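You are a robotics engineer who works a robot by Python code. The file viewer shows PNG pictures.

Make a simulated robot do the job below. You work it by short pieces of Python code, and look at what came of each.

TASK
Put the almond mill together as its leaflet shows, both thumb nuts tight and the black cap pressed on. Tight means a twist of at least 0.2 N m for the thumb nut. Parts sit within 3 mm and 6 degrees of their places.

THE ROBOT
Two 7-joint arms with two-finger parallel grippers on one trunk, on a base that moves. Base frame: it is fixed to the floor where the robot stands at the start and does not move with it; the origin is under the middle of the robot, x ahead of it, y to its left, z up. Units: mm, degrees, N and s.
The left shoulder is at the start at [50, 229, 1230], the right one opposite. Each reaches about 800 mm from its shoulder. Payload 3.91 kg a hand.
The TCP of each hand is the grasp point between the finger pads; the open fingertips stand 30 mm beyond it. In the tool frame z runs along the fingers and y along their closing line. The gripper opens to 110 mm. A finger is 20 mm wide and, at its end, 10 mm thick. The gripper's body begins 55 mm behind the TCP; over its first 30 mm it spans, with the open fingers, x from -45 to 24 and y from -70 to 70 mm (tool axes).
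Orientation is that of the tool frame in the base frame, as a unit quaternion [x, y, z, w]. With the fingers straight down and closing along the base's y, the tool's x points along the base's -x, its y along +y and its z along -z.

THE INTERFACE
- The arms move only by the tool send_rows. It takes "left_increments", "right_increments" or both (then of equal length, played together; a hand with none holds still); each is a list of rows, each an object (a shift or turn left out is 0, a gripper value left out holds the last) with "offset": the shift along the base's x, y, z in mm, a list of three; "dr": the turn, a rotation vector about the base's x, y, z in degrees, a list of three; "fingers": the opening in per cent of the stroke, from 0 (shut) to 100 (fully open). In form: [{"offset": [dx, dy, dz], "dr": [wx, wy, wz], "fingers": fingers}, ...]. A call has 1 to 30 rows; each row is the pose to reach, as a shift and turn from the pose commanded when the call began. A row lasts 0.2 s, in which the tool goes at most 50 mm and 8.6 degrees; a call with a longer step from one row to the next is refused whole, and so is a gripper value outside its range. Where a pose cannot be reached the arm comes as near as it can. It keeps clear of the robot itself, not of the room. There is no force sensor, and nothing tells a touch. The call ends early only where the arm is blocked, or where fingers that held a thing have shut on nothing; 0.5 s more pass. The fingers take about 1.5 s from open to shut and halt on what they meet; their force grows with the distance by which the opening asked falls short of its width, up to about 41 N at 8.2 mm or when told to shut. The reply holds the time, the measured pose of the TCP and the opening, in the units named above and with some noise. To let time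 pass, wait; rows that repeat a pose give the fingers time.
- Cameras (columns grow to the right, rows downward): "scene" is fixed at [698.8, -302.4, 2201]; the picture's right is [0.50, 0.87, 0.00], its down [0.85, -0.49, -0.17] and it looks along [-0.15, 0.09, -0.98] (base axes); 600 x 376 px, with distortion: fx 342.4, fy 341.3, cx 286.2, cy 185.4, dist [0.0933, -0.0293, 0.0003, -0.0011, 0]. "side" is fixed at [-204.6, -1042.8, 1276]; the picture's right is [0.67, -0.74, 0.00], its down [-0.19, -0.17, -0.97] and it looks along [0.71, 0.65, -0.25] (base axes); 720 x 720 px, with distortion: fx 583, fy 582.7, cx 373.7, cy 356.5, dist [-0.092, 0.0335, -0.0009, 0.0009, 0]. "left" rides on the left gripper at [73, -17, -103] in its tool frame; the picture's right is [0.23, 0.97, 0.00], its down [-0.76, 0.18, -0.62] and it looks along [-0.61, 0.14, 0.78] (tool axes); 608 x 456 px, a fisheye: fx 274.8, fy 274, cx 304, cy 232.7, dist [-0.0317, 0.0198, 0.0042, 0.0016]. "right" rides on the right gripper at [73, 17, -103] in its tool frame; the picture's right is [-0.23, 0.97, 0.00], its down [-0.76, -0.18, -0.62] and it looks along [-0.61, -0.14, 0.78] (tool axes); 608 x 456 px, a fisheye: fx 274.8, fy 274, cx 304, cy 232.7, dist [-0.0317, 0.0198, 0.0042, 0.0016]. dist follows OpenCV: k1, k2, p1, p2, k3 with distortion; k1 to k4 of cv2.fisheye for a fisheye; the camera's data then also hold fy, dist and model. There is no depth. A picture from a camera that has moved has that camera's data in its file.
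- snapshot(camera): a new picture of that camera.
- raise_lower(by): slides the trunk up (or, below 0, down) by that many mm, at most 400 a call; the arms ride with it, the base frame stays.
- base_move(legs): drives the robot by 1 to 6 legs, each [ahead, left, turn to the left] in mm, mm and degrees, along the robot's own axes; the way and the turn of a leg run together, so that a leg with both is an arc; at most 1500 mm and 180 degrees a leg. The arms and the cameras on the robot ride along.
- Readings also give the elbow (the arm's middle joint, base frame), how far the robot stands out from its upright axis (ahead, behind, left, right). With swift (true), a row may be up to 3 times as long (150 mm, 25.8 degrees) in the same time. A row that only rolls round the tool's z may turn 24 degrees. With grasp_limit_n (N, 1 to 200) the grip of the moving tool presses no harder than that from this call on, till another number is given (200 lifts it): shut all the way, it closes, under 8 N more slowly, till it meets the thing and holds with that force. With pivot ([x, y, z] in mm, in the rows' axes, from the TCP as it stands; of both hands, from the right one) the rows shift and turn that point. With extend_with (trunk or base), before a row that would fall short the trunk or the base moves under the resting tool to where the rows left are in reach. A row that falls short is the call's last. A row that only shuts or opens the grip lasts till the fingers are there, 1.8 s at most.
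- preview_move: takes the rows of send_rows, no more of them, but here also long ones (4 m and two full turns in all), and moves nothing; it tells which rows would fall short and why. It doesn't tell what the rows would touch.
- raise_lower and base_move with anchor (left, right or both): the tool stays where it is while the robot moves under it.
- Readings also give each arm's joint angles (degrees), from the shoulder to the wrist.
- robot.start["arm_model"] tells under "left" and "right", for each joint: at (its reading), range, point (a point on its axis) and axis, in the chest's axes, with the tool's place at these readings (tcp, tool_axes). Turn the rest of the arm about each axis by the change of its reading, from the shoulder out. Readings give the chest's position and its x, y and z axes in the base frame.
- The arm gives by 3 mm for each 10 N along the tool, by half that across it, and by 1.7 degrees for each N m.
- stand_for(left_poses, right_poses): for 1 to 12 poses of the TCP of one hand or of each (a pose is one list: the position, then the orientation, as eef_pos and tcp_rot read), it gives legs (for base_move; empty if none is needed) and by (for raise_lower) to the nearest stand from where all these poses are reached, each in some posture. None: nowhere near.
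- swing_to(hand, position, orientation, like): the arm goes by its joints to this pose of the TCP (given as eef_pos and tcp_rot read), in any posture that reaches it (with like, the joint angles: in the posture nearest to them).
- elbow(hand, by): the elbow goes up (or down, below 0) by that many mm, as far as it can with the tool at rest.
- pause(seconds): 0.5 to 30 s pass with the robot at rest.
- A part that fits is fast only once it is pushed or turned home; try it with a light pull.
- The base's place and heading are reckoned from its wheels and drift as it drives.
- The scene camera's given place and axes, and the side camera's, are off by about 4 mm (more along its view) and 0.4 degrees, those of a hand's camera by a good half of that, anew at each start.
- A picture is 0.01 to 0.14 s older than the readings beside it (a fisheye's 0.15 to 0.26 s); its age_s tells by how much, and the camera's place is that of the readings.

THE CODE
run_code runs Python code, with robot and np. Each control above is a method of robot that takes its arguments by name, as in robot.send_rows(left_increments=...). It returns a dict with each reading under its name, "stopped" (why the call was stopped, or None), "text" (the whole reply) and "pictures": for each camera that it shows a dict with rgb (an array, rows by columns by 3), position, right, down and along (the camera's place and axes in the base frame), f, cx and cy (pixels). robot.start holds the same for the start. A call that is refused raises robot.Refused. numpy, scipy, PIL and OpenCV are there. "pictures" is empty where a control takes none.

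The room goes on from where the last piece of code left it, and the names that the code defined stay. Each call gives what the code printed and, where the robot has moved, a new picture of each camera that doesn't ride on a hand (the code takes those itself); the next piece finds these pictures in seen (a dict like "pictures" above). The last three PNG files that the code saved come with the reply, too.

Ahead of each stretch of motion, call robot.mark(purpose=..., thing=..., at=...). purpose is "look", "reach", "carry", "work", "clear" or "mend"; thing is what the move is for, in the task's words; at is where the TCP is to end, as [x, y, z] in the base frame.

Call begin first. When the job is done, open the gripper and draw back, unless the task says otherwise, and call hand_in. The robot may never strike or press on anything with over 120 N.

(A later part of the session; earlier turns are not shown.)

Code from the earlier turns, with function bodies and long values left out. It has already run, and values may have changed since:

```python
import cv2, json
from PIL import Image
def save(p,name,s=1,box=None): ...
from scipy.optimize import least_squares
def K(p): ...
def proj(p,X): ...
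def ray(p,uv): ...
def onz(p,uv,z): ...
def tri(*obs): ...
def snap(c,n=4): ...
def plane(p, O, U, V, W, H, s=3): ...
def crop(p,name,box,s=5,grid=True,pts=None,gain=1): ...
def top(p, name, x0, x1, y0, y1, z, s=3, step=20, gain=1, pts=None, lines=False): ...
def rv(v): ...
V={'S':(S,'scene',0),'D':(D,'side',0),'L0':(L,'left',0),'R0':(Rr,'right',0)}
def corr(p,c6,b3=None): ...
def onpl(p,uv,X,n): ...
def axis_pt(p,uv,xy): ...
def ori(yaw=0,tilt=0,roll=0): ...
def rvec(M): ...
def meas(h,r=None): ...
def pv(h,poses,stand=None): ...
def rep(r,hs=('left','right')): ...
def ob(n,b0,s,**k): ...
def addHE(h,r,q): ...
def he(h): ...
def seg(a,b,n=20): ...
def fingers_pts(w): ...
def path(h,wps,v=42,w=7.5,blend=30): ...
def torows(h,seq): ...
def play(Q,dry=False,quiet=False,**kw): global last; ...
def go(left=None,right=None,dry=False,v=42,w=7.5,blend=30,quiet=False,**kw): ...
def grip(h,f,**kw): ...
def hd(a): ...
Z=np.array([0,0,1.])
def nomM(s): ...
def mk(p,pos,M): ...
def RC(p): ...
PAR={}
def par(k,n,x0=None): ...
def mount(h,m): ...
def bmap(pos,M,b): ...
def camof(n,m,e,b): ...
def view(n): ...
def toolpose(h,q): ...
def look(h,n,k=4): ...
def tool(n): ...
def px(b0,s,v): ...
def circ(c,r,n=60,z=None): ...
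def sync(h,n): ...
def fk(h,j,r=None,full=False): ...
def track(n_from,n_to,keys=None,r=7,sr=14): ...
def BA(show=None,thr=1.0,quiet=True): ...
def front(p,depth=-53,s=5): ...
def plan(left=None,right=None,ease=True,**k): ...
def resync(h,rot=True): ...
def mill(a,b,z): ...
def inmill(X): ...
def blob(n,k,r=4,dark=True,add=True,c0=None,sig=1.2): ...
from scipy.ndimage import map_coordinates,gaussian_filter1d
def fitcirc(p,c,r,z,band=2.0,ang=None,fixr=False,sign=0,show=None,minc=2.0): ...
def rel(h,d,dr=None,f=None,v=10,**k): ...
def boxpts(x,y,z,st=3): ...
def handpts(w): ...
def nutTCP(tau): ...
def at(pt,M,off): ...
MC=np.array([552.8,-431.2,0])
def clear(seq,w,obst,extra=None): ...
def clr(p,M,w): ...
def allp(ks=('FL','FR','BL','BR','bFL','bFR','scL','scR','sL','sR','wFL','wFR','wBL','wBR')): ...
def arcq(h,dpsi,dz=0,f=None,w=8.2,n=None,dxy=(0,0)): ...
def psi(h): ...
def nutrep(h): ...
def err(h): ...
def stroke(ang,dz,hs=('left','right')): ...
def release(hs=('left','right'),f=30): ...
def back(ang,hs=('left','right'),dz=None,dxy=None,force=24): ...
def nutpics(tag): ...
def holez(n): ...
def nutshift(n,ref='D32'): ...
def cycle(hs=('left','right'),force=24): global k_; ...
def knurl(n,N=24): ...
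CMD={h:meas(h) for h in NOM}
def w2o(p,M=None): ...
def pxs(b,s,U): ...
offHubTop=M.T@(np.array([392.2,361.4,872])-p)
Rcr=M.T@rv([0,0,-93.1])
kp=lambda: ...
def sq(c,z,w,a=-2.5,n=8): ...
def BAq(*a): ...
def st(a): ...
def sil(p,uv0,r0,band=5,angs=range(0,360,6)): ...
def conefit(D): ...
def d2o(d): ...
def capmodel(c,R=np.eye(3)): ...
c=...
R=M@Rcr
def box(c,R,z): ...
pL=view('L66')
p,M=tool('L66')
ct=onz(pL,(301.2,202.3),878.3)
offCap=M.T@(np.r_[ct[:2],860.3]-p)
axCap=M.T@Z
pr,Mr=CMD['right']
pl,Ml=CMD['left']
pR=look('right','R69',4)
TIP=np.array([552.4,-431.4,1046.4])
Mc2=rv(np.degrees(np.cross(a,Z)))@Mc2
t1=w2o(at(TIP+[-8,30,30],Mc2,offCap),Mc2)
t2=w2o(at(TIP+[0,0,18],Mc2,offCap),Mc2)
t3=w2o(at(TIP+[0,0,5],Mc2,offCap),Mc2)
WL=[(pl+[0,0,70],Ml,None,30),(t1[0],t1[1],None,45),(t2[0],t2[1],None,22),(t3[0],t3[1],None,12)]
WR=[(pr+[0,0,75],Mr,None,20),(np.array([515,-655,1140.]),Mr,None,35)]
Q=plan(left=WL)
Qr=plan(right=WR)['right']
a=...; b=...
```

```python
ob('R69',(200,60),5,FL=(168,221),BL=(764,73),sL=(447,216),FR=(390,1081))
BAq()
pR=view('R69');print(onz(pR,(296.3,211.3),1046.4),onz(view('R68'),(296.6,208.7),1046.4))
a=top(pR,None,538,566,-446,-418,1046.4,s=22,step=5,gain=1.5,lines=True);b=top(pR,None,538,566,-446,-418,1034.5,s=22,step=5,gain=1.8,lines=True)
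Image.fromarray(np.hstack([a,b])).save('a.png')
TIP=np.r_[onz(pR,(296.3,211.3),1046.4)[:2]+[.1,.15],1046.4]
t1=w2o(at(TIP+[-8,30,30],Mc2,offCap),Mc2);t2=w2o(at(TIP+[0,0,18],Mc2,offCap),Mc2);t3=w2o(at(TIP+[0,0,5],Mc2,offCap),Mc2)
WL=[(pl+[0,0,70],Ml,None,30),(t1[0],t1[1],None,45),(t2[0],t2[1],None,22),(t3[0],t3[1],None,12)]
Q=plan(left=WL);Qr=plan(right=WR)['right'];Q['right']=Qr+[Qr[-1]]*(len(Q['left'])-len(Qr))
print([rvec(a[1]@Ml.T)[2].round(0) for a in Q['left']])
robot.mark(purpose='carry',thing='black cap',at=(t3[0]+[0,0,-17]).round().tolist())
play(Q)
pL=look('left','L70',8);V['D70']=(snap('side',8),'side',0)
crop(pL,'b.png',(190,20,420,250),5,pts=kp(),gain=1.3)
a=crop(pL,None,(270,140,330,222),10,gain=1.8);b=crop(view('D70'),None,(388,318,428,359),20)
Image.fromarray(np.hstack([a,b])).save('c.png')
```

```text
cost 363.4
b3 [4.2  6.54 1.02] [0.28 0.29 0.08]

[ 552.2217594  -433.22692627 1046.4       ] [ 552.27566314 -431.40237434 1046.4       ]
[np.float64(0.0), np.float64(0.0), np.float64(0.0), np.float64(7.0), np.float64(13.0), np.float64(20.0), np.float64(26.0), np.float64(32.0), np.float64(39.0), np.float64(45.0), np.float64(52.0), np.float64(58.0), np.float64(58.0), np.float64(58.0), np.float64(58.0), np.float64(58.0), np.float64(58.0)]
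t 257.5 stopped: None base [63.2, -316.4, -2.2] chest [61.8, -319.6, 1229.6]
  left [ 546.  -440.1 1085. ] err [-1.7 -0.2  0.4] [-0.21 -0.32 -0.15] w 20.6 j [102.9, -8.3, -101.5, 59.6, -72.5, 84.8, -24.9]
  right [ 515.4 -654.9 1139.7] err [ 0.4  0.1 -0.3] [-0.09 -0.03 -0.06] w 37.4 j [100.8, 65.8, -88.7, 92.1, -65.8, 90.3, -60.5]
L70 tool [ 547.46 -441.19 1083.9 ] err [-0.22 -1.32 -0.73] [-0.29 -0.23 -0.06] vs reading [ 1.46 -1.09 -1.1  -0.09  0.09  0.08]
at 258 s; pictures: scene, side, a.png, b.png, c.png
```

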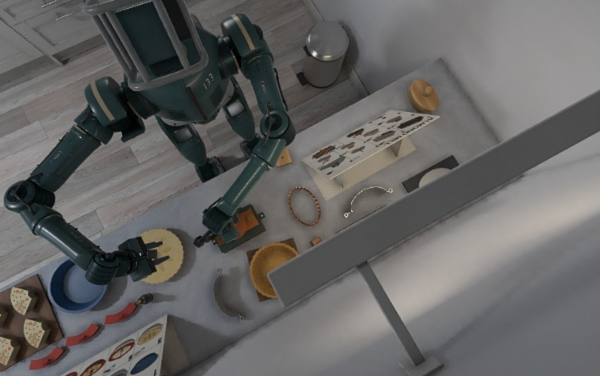

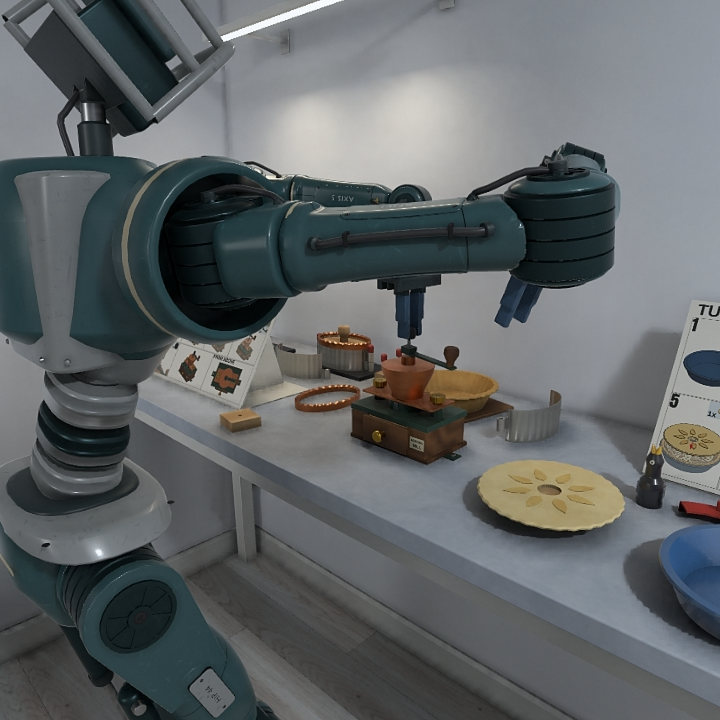

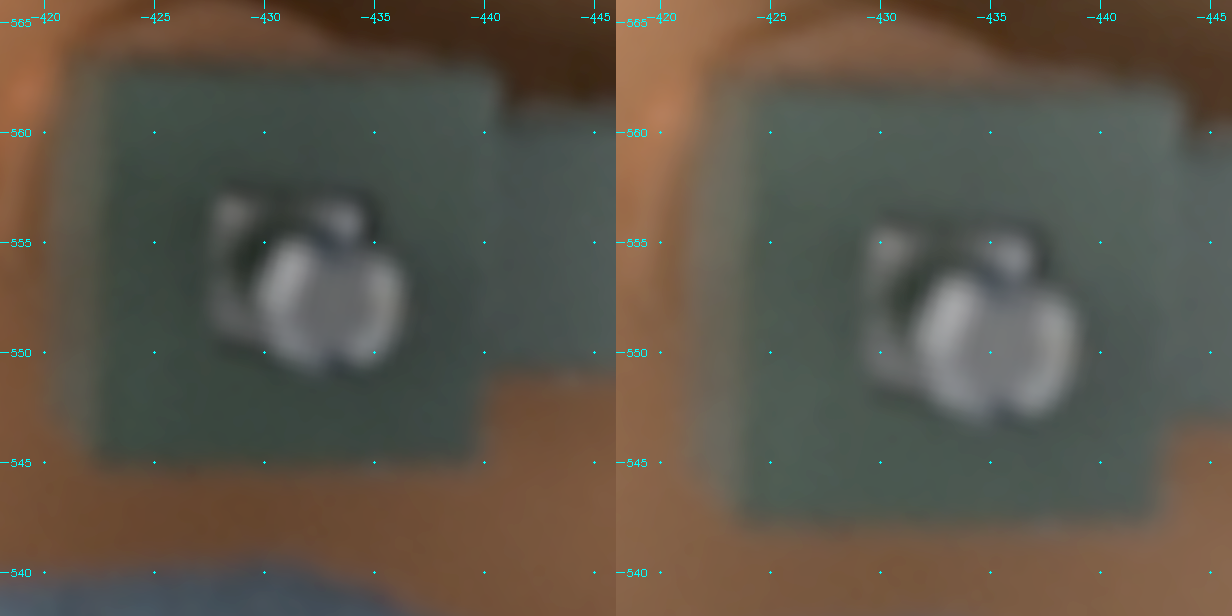

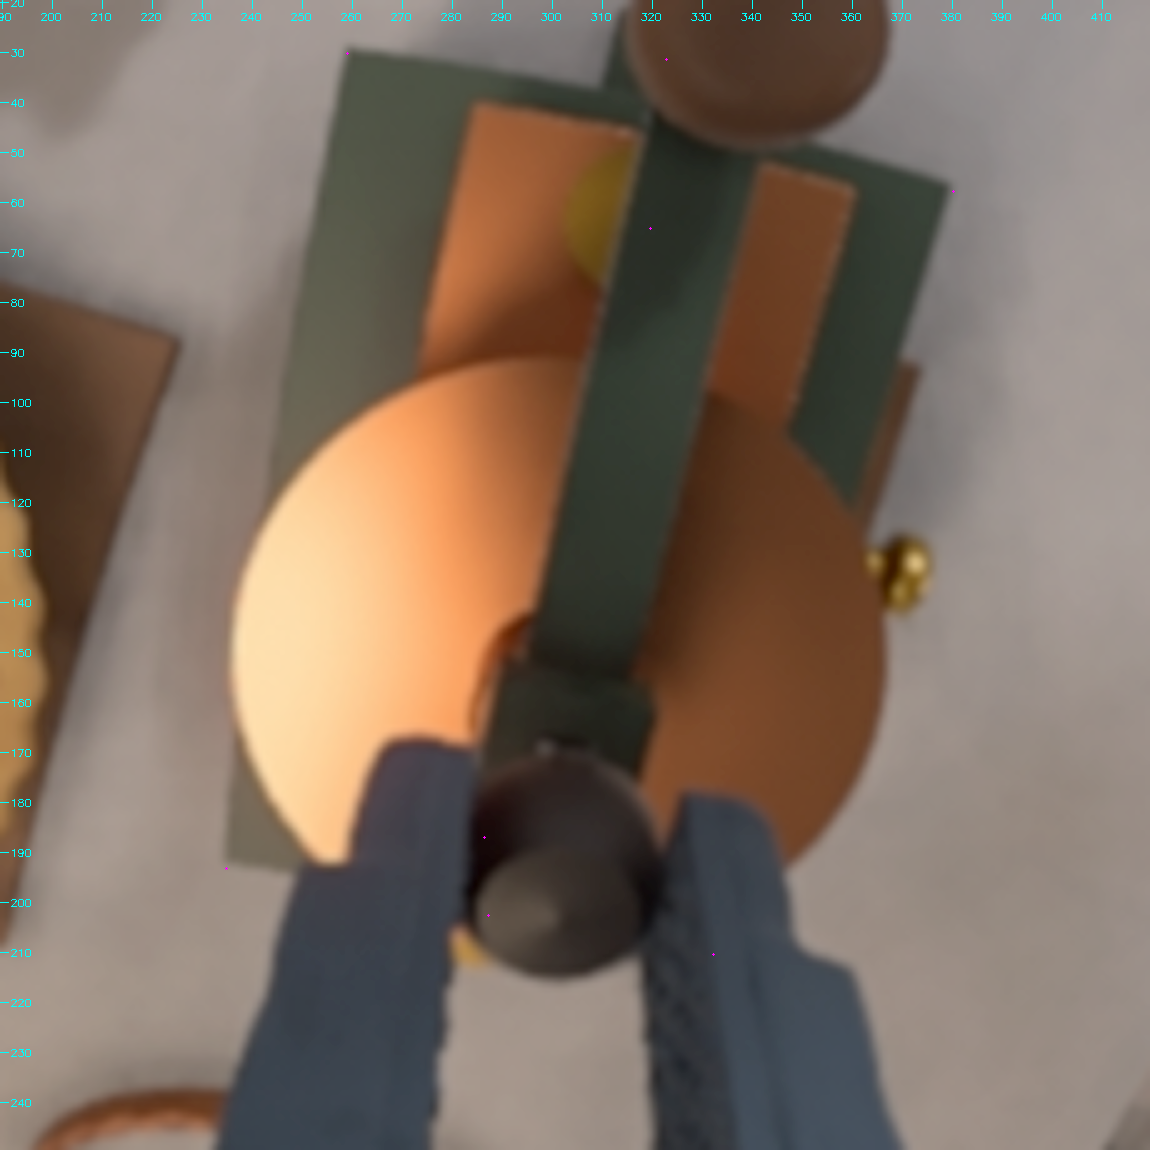

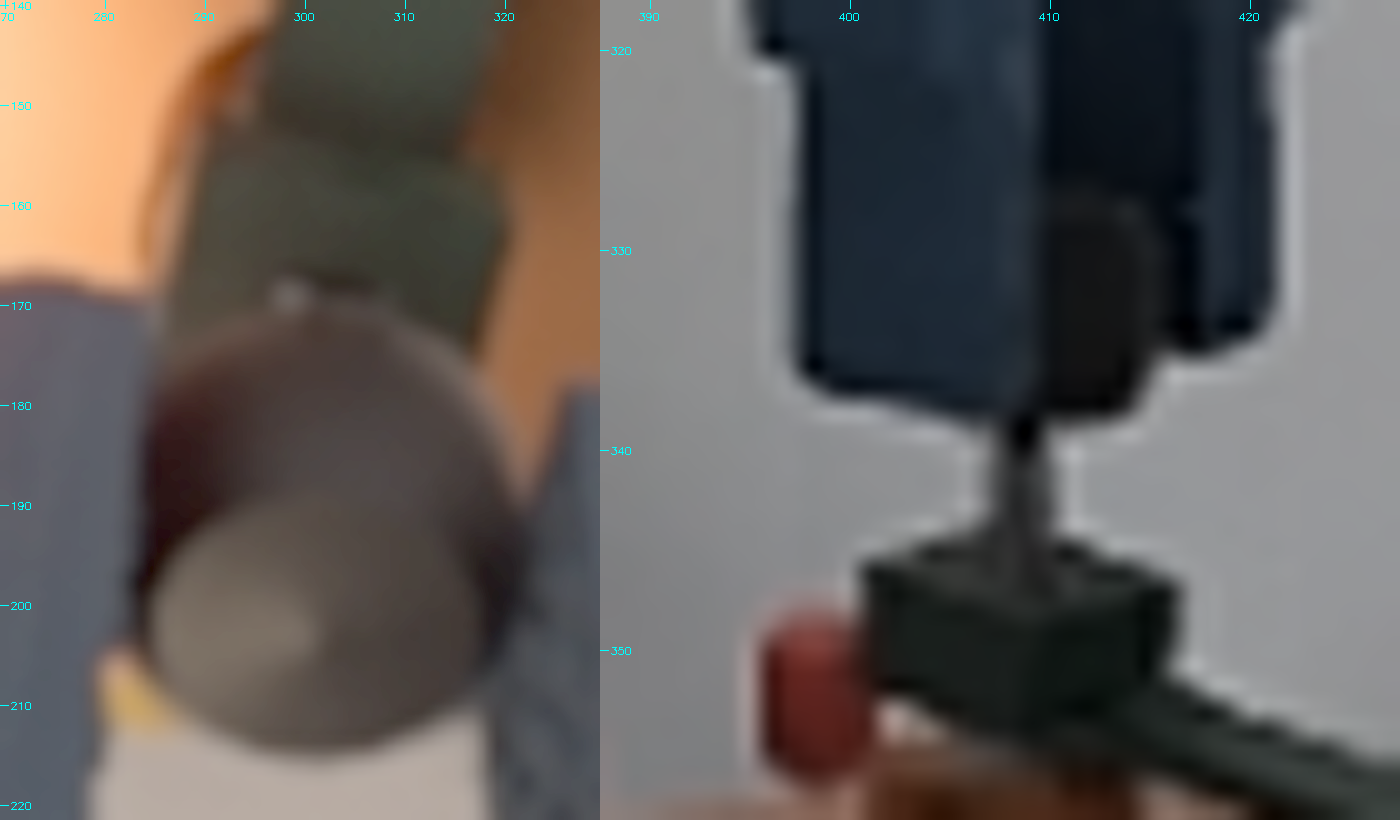

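```python
ob('L70',(190,20),5,BR=(346,46),FR=(952,185),BL=(223,862))
BAq()
pL=view('L70');p,M=tool('L70');c=p+M@offCap;print('tool',p.round(2),'cap base',c.round(2),(M@axCap).round(4),PAR['eL70'].round(2),'TIP',TIP)
fitcirc(pL,MC[:2],47,1002.5,band=2,ang=[(-75,40),(150,245)])
fitcirc(view('R69'),MC[:2],47,1002.5,band=2,ang=[(-15,200)])
a=top(pL,None,538,566,-448,-420,1034.5,s=22,step=5,gain=2,lines=True);b=top(pL,None,538,566,-448,-420,c[2]+18,s=22,step=5,gain=2,lines=True);d=top(pL,None,538,566,-448,-420,c[2],s=22,step=5,gain=2,lines=True)
Image.fromarray(np.hstack([a,b,d])).save('a.png')
def capmodel(c,R=np.eye(3)): return np.vstack([circ([0,0,z],r)[::2] for z,r in((0,8.5),(12,11),(18,8.2))])@R.T+c
fp=np.array([p+M@[sx*9.3,sy*w,z] for sx in(-1,1) for sy in(-1,1) for w in(11,20.3) for z in(15,29)])
crop(view('D70'),'c.png',(390,320,428,358),24,gain=2,pts=np.vstack([capmodel(c),circ(TIP-[0,0,1],3)[::4],circ(TIP-[0,-.2,12],3)[::4],fp]))
```

```text
cost 368.2
b3 [4.2  6.53 1.03] [0.27 0.29 0.08]

tool [ 551.03 -433.76 1084.56] cap base [ 551.48 -433.58 1051.34] [-0.0051  0.0036  1.    ] [ 0.65 -0.13 -0.44 -0.01  0.03  0.07] TIP [ 552.3217594  -433.07692627 1046.4       ]
circle [ 551.8  -431.46] r 47.20 z 1002.5 n 51 / 53 mad 0.10
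circle [ 552.1  -431.93] r 47.15 z 1002.5 n 52 / 54 mad 0.10
at 258 s; pictures: a.png, c.png
```

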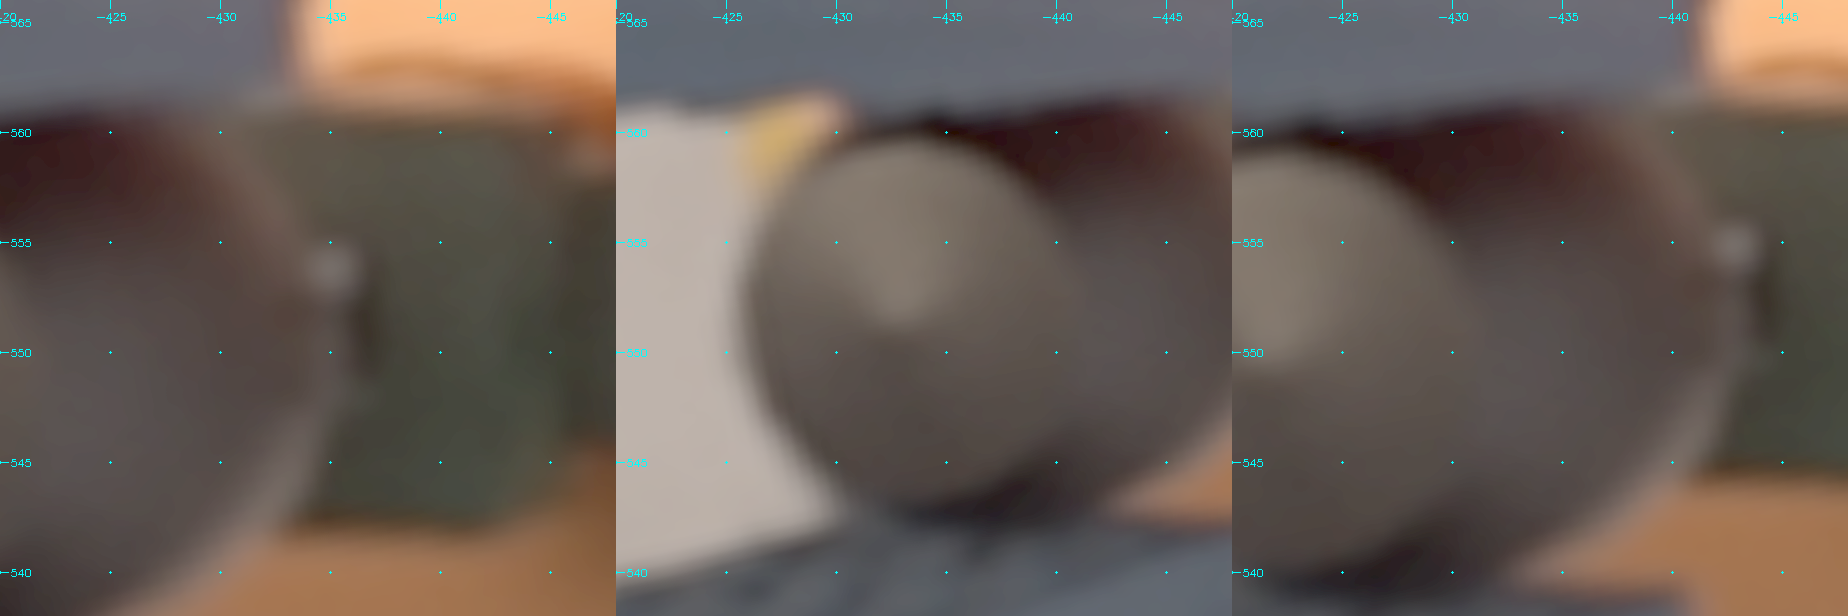

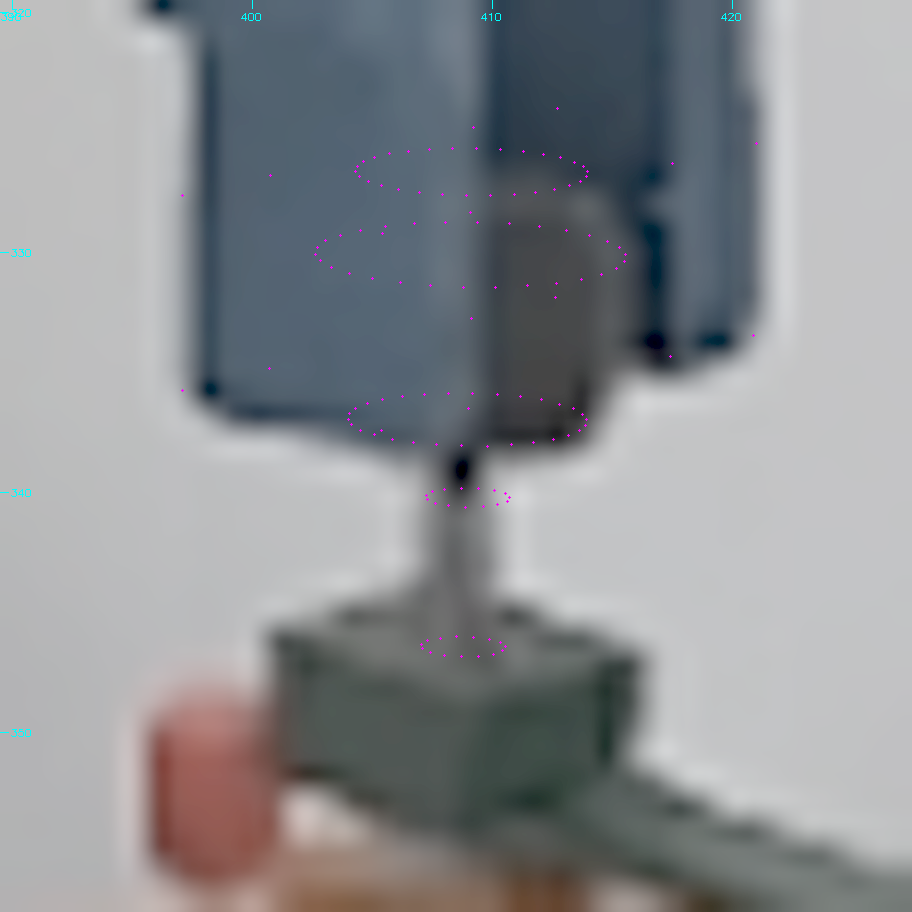

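```python
pl,Ml=CMD['left']
go(left=[(pl+[.1,.65,-1.5],Ml,None,4),(pl+[.1,.65,-9.5],Ml,None,3.5)],blend=1)
pL=look('left','L71',8);V['D71']=(snap('side',8),'side',0)
crop(pL,'b.png',(190,20,420,250),5,pts=kp(),gain=1.3)
a=crop(pL,None,(270,140,330,222),10,gain=1.8);b=crop(view('D71'),None,(388,318,428,359),20,gain=1.6)
Image.fromarray(np.hstack([a,b])).save('c.png')
```

```text
t 258.8 stopped: None base [63.2, -316.4, -2.2] chest [61.7, -319.5, 1229.6]
  left [ 545.1 -440.1 1075.1] err [-2.7 -0.9 -0. ] [-0.21 -0.32 -0.15] w 20.6 j [102.2, -8.0, -102.0, 60.4, -73.0, 84.0, -24.6]
L71 tool [ 545.58 -438.29 1076.55] err [-2.19  0.93  1.43] [-0.24 -0.28 -0.14] vs reading [ 0.48  1.81  1.45 -0.03  0.04  0.01]
at 259 s; pictures: scene, side, b.png, c.png
```

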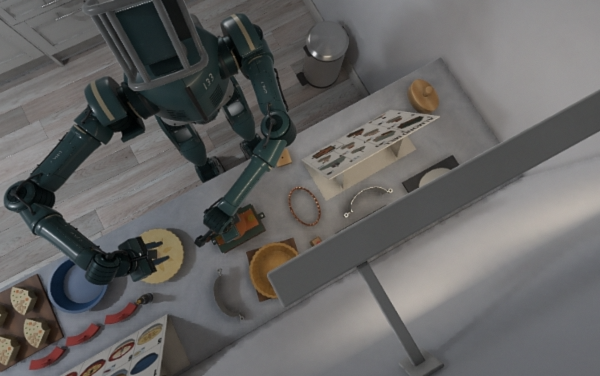

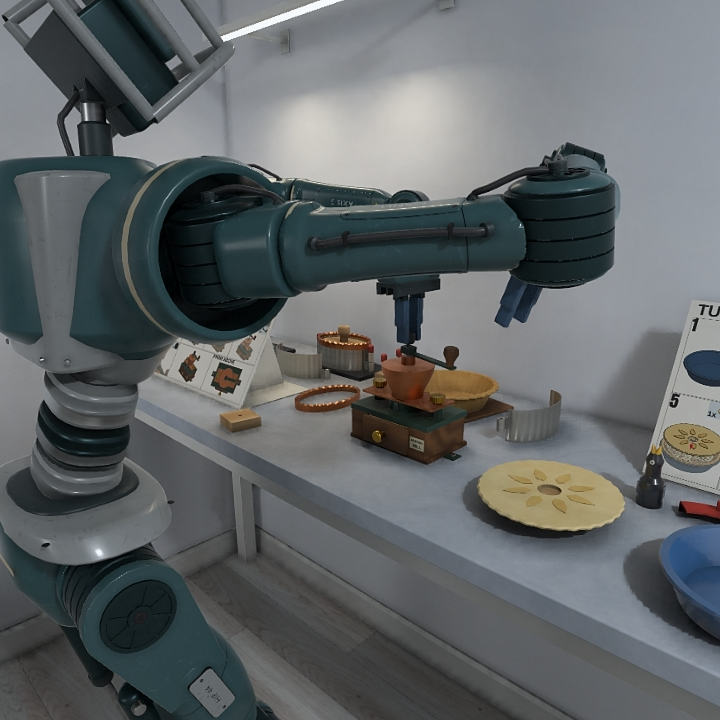

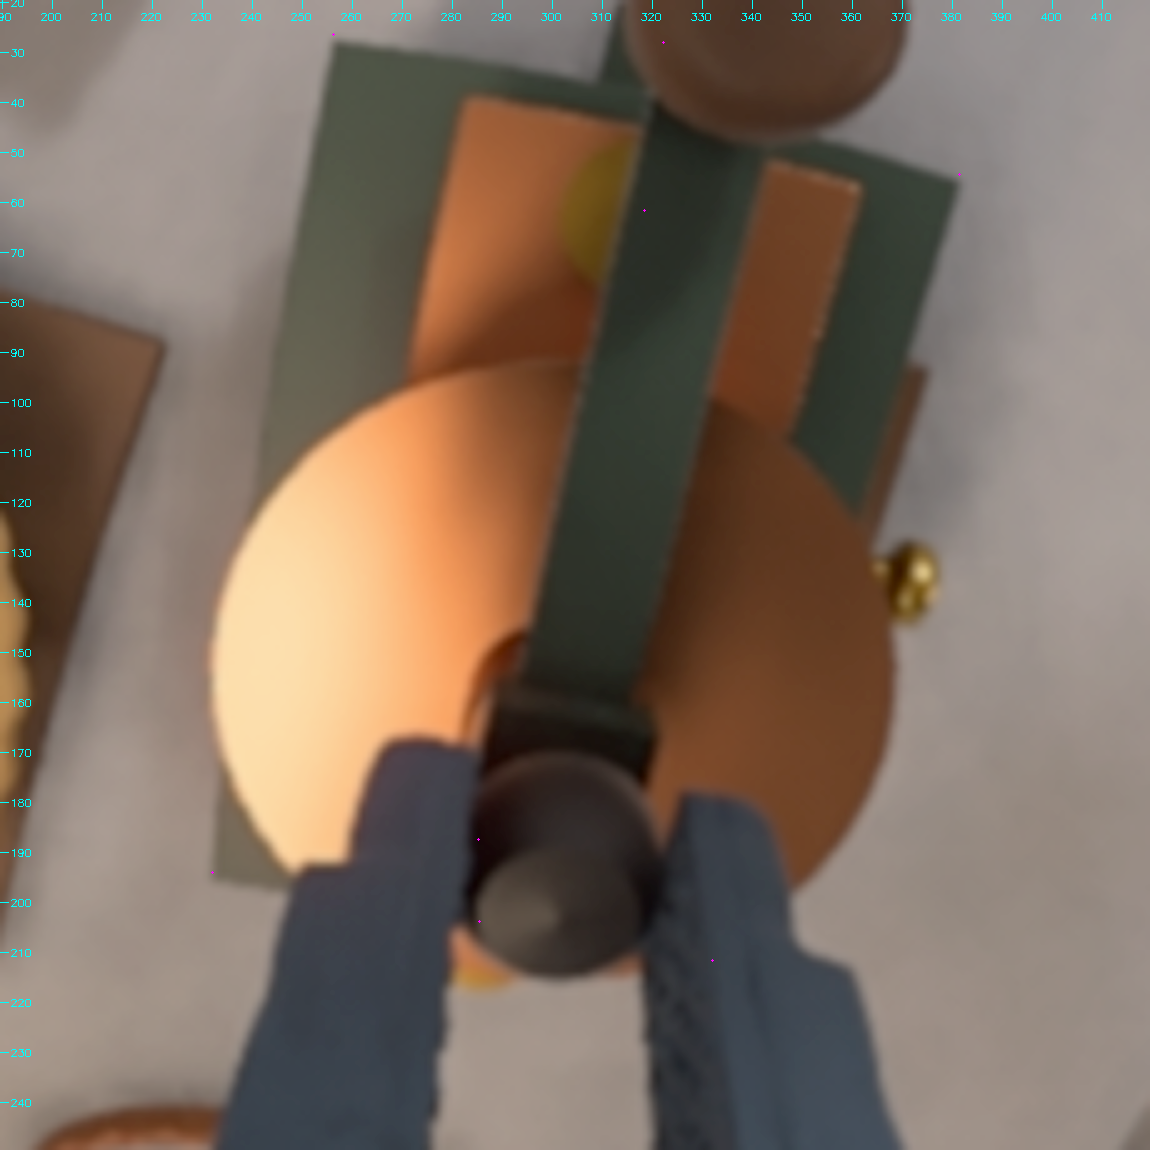

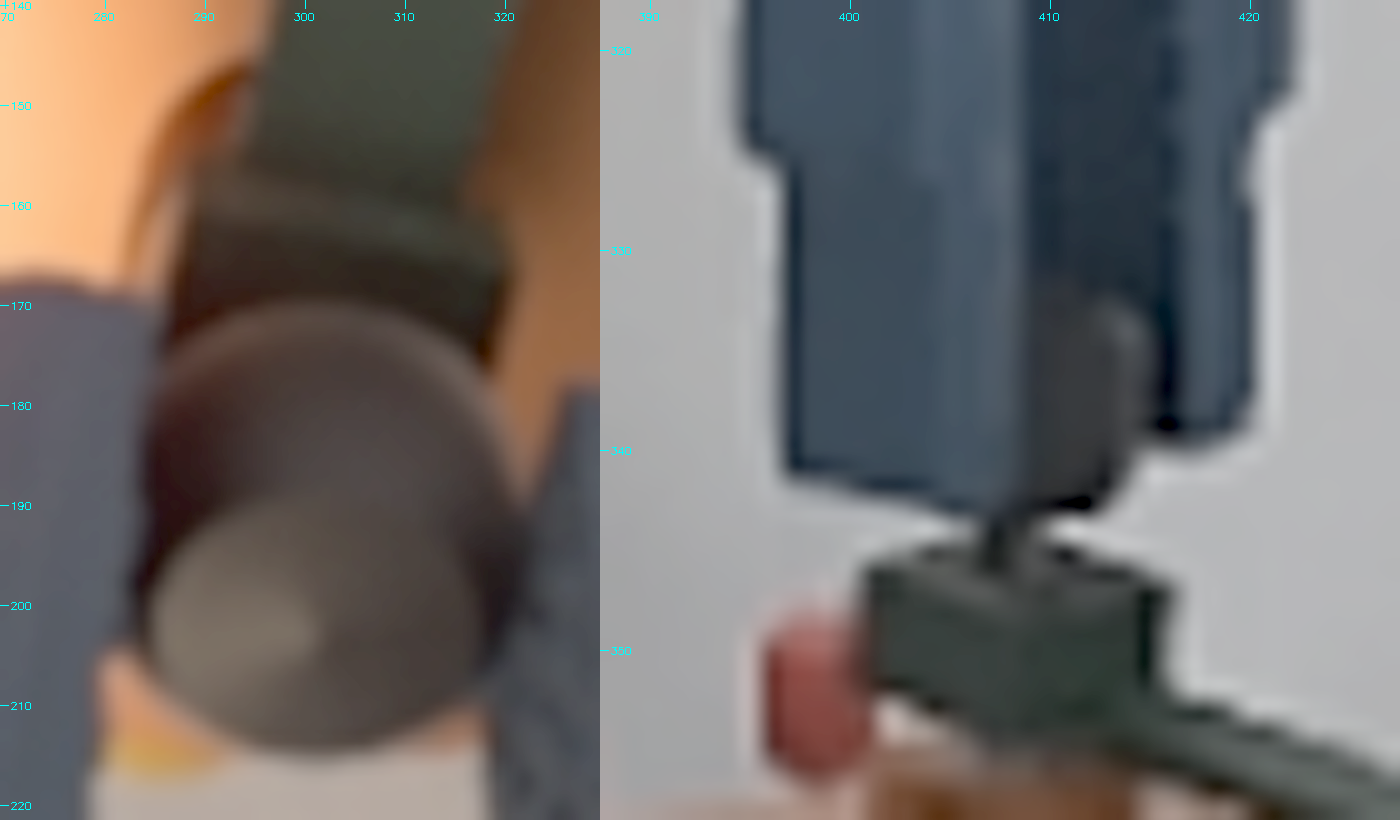

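```python
ob('L71',(190,20),5,BR=(333,40),FR=(962,181),BL=(211,880))
pl,Ml=CMD['left']
robot.mark(purpose='work',thing='black cap',at=(pl+[1,.5,-7]).round().tolist())
go(left=[(pl+[1.0,.5,-4],Ml,None,4),(pl+[1.0,.5,-14.5],Ml,None,3.5)],blend=1)
pL=look('left','L72',8);V['D72']=(snap('side',8),'side',0)
crop(pL,'b.png',(190,10,420,240),5,pts=kp(),gain=1.3)
a=crop(pL,None,(270,140,330,222),10,gain=1.8);b=crop(view('D72'),None,(388,318,428,359),20,gain=1.8)
Image.fromarray(np.hstack([a,b])).save('c.png')
crop(view('D72'),'a.png',(390,325,470,375),14,gain=1.5)
```

```text
t 260.5 stopped: None base [63.2, -316.4, -2.2] chest [61.4, -317.8, 1231.0]
  left [ 547.6 -437.5 1071.1] err [-1.2  1.2 10.5] [-0.29 -0.4   0.02] w 20.6 j [101.5, -8.0, -102.4, 60.1, -73.6, 83.4, -24.7]
L72 tool [ 547.49 -438.21 1069.63] err [-1.29  0.52  9.01] [-0.23 -0.44  0.  ] vs reading [-0.11 -0.71 -1.47  0.06 -0.04 -0.02]
at 261 s; pictures: scene, side, b.png, c.png, a.png
```

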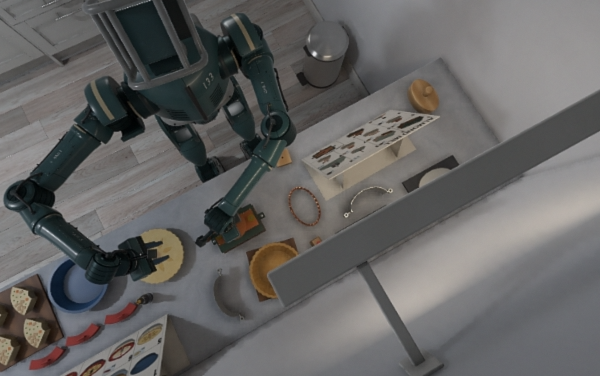

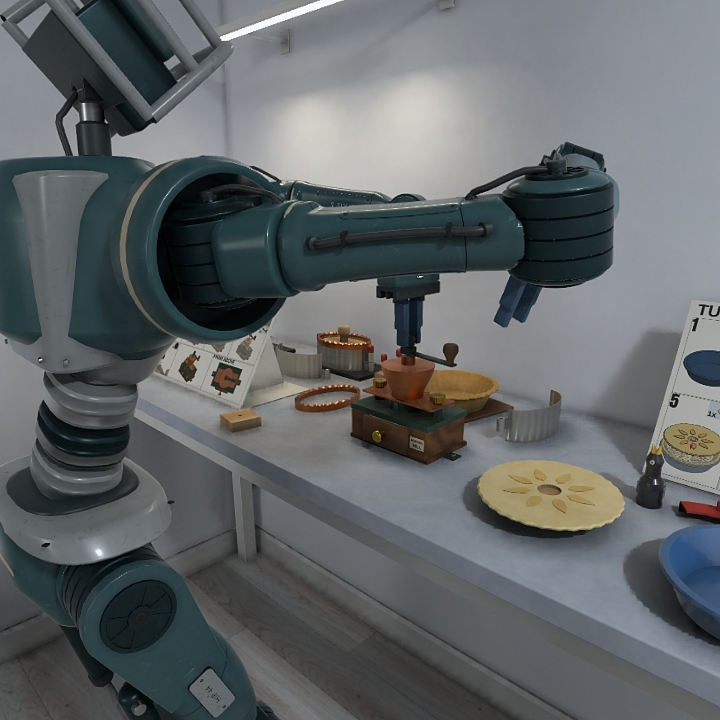

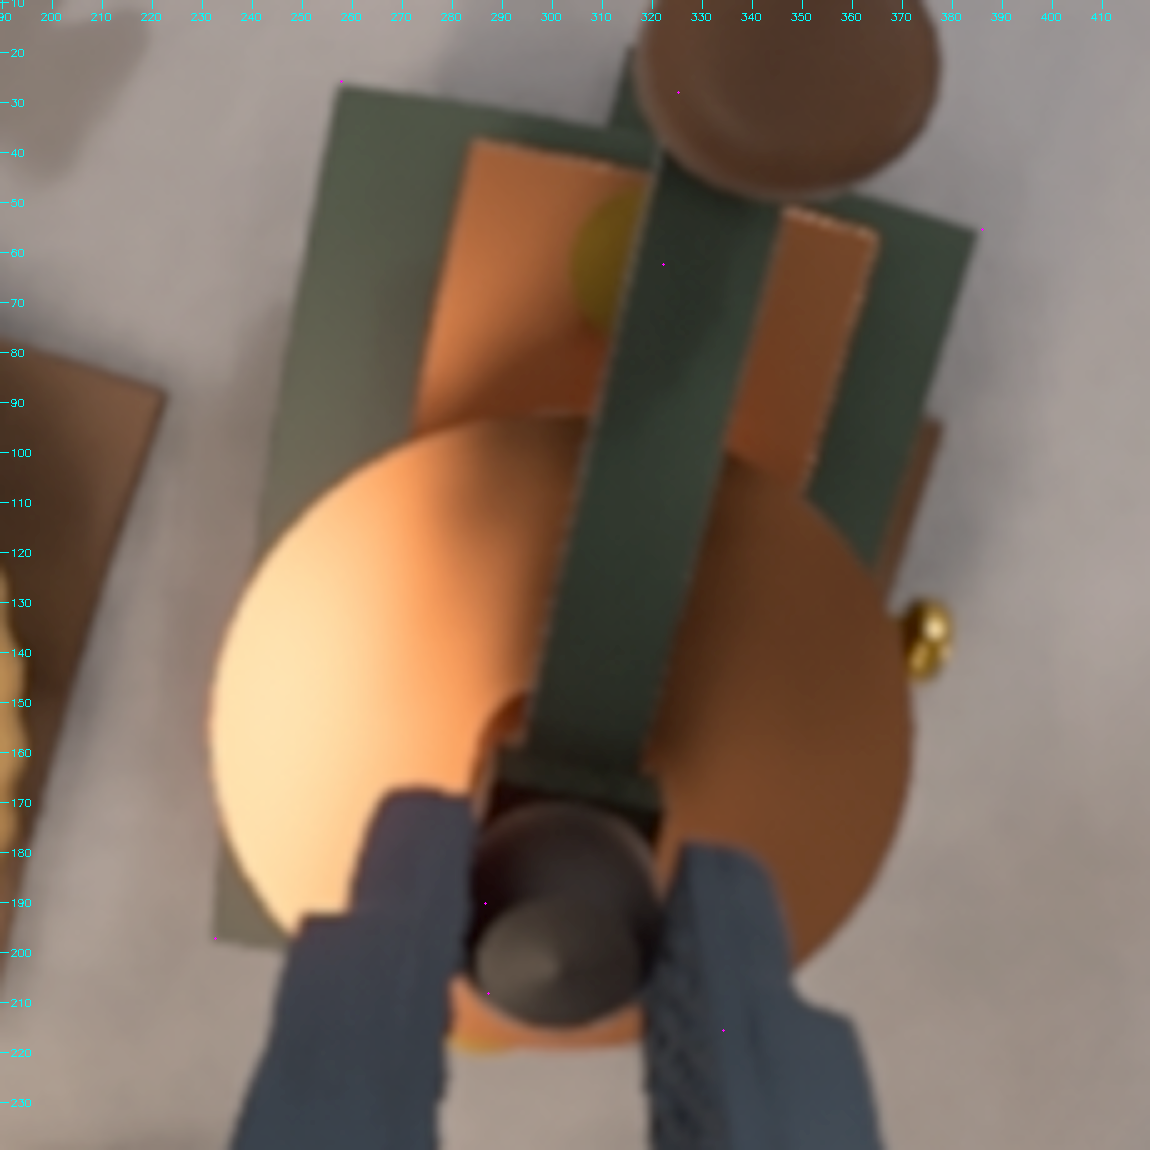

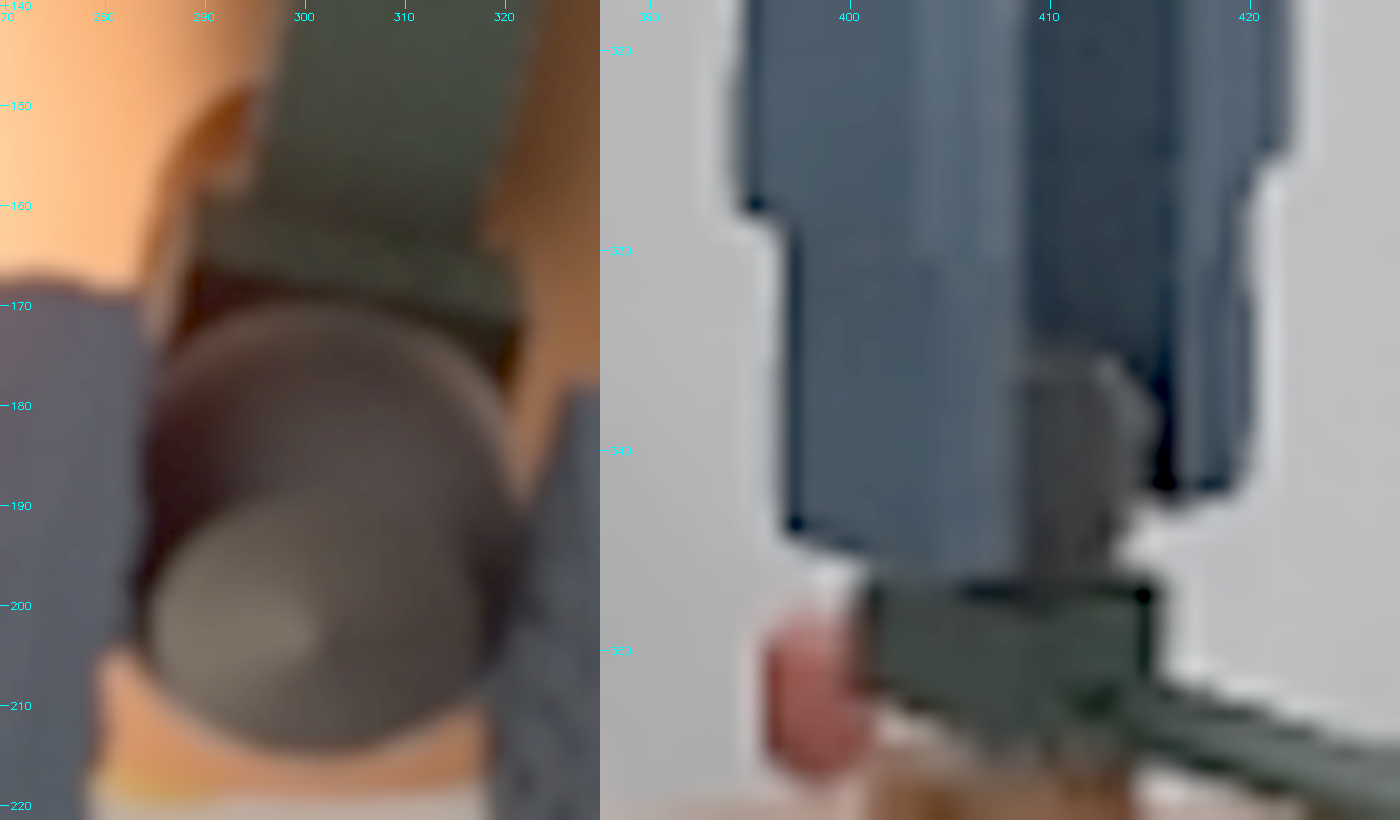

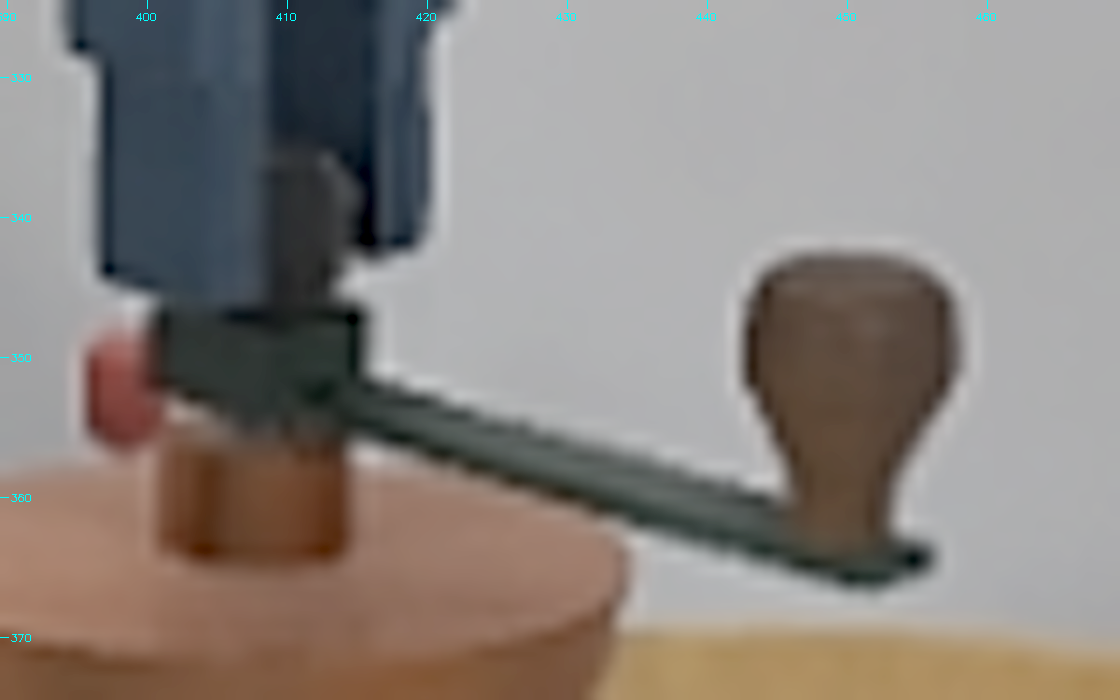

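```python
ob('L72',(190,10),5,BR=(338,82),FR=(980,230),BL=(211,942))
rel('left',[0,0,-4],v=3)
pL=look('left','L73',8);V['D73']=(snap('side',8),'side',0)
def shift(n0,n1,box):
    a=V[n0][0]['rgb'].astype('float32').mean(2);b=V[n1][0]['rgb'].astype('float32').mean(2)
    ys,xs=np.mgrid[box[1]:box[3],box[0]:box[2]];a=cv2.GaussianBlur(a,(0,0),.9);b=cv2.GaussianBlur(b,(0,0),.9);A=a[ys,xs]
    best=min((least_squares(lambda s:(map_coordinates(b,[ys+s[1],xs+s[0]],order=1)*s[2]-A).ravel(),[0.1,y0,1.],diff_step=1e-2) for y0 in(-4.1,-2.1,.1,2.1,4.1)),key=lambda r:r.cost)
    return best.x[:2].round(2)
for n in('D69','D70','D71','D72','D73'): print(n,'knob top vs level',shift('D68',n,(440,337,460,350)),'fingers vs D72',shift('D72',n,(392,324,402,334)) if n>'D70' else '')
a=crop(pL,None,(270,140,330,222),10,gain=1.8);b=crop(view('D73'),None,(388,318,428,359),20,gain=1.8)
Image.fromarray(np.hstack([a,b])).save('c.png')
crop(view('D73'),'a.png',(390,325,470,375),14,gain=1.5)
```

```text
t 261.6 stopped: None base [63.2, -316.4, -2.2] chest [61.4, -318.5, 1228.3]
  left [ 547.6 -437.5 1071. ] err [-1.2  1.2 14.4] [-0.3  -0.56  0.1 ] w 20.6 j [101.4, -8.0, -102.4, 60.1, -73.7, 83.2, -24.6]
L73 tool [ 547.51 -438.16 1069.6 ] err [-1.27  0.56 12.97] [-0.31 -0.62  0.09] vs reading [-0.09 -0.66 -1.4  -0.01 -0.06 -0.01]
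D69 knob top vs level [1.49 5.56] fingers vs D72 
D70 knob top vs level [1.62 5.5 ] fingers vs D72 
D71 knob top vs level [1.39 5.51] fingers vs D72 [ 0.09 -3.  ]
D72 knob top vs level [0.85 2.6 ] fingers vs D72 [-0. -0.]
D73 knob top vs level [0.8  2.54] fingers vs D72 [-0.02  0.11]
at 262 s; pictures: scene, side, c.png, a.png
```

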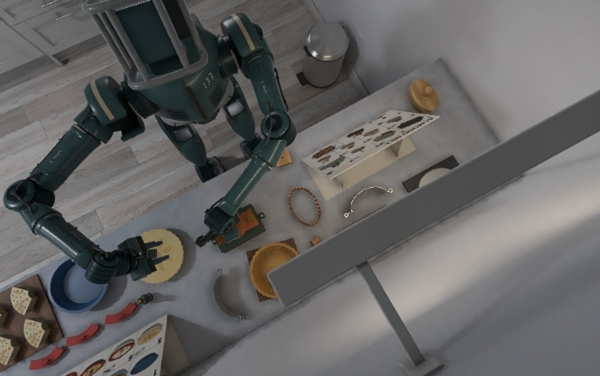

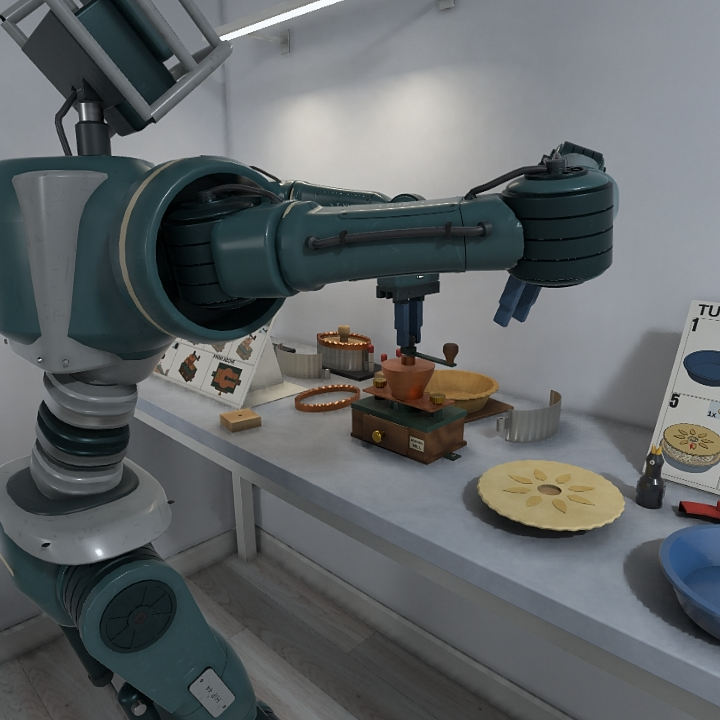

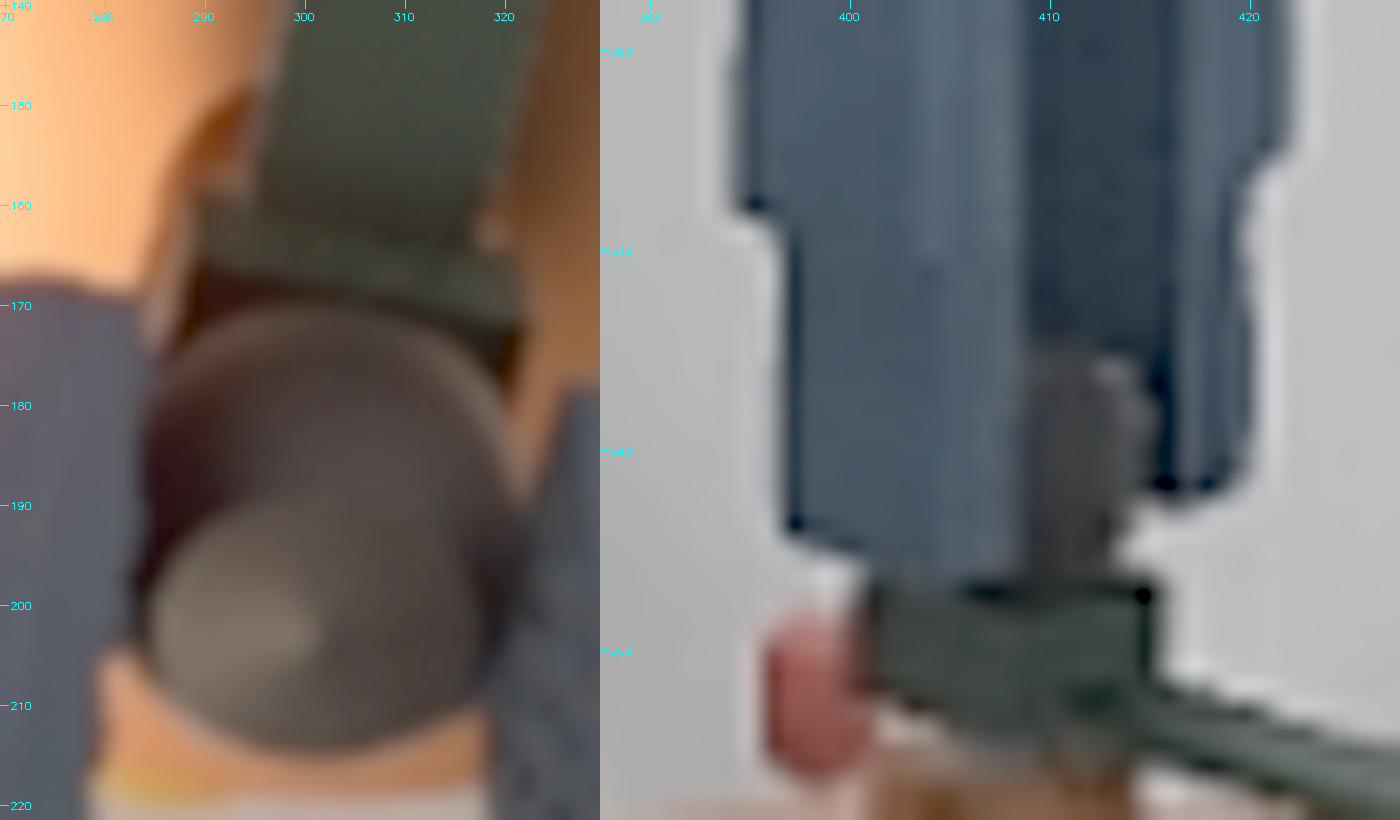

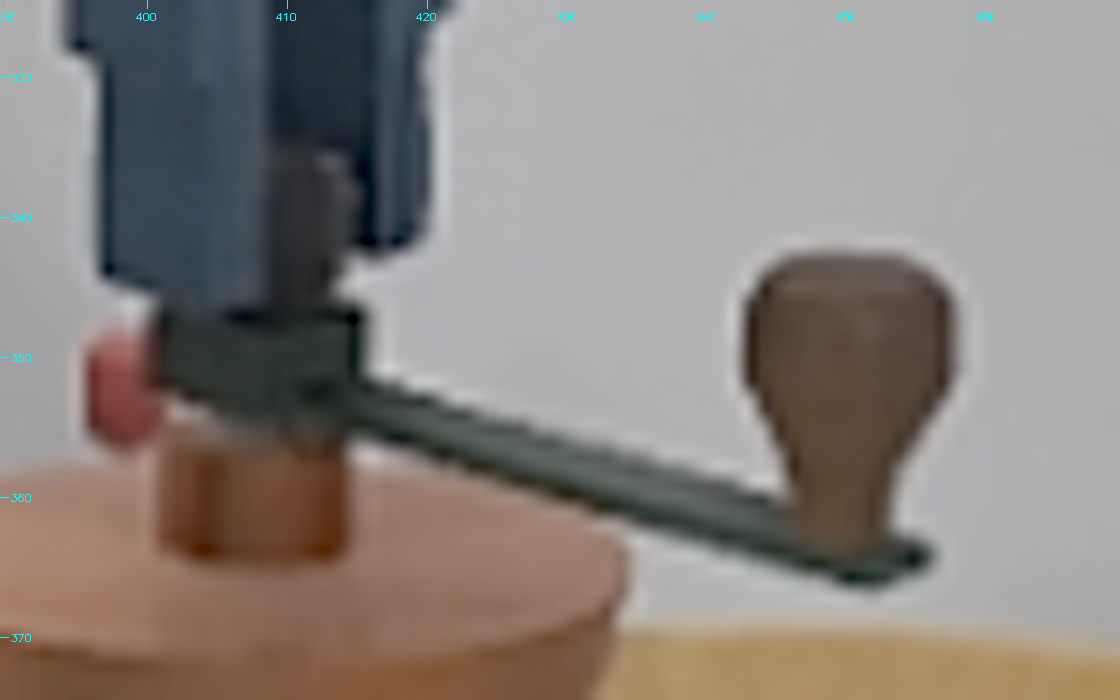

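```python
pl,Ml=CMD['left']
go(left=[(pl+[0,0,12],Ml,None,7),(pl+[0,0,16.5],Ml,None,2.5)],blend=1)
pL=look('left','L74',8);V['D74']=(snap('side',8),'side',0)
n='D74';print('knob top vs level',shift('D68',n,(440,337,460,350)),'fingers vs D72',shift('D72',n,(392,324,402,334)),'hub',shift('D72',n,(412,345,420,354)),'lid',shift('D72',n,(380,357,400,374)))
a=crop(pL,None,(270,140,330,222),10,gain=1.8);b=crop(view('D74'),None,(388,318,428,359),20,gain=1.8)
Image.fromarray(np.hstack([a,b])).save('c.png')
crop(view('D74'),'a.png',(390,325,470,375),14,gain=1.5)
```

```text
t 263.1 stopped: None base [63.2, -316.4, -2.2] chest [62.2, -318.9, 1229.2]
  left [ 546.7 -438.5 1073.5] err [-2.1  0.2  0.4] [ 0.04 -0.09 -0.06] w 20.5 j [101.8, -8.1, -102.1, 60.1, -73.3, 84.0, -24.7]
L74 tool [ 547.45 -437.33 1072.78] err [-1.32  1.39 -0.35] [-0.09 -0.16 -0.06] vs reading [ 0.75  1.17 -0.72 -0.13 -0.07  0.  ]
knob top vs level [0.94 1.32] fingers vs D72 [ 0.17 -1.53] hub [ 0.04 -1.33] lid [0. 0.]
at 263 s; pictures: scene, side, c.png, a.png
```

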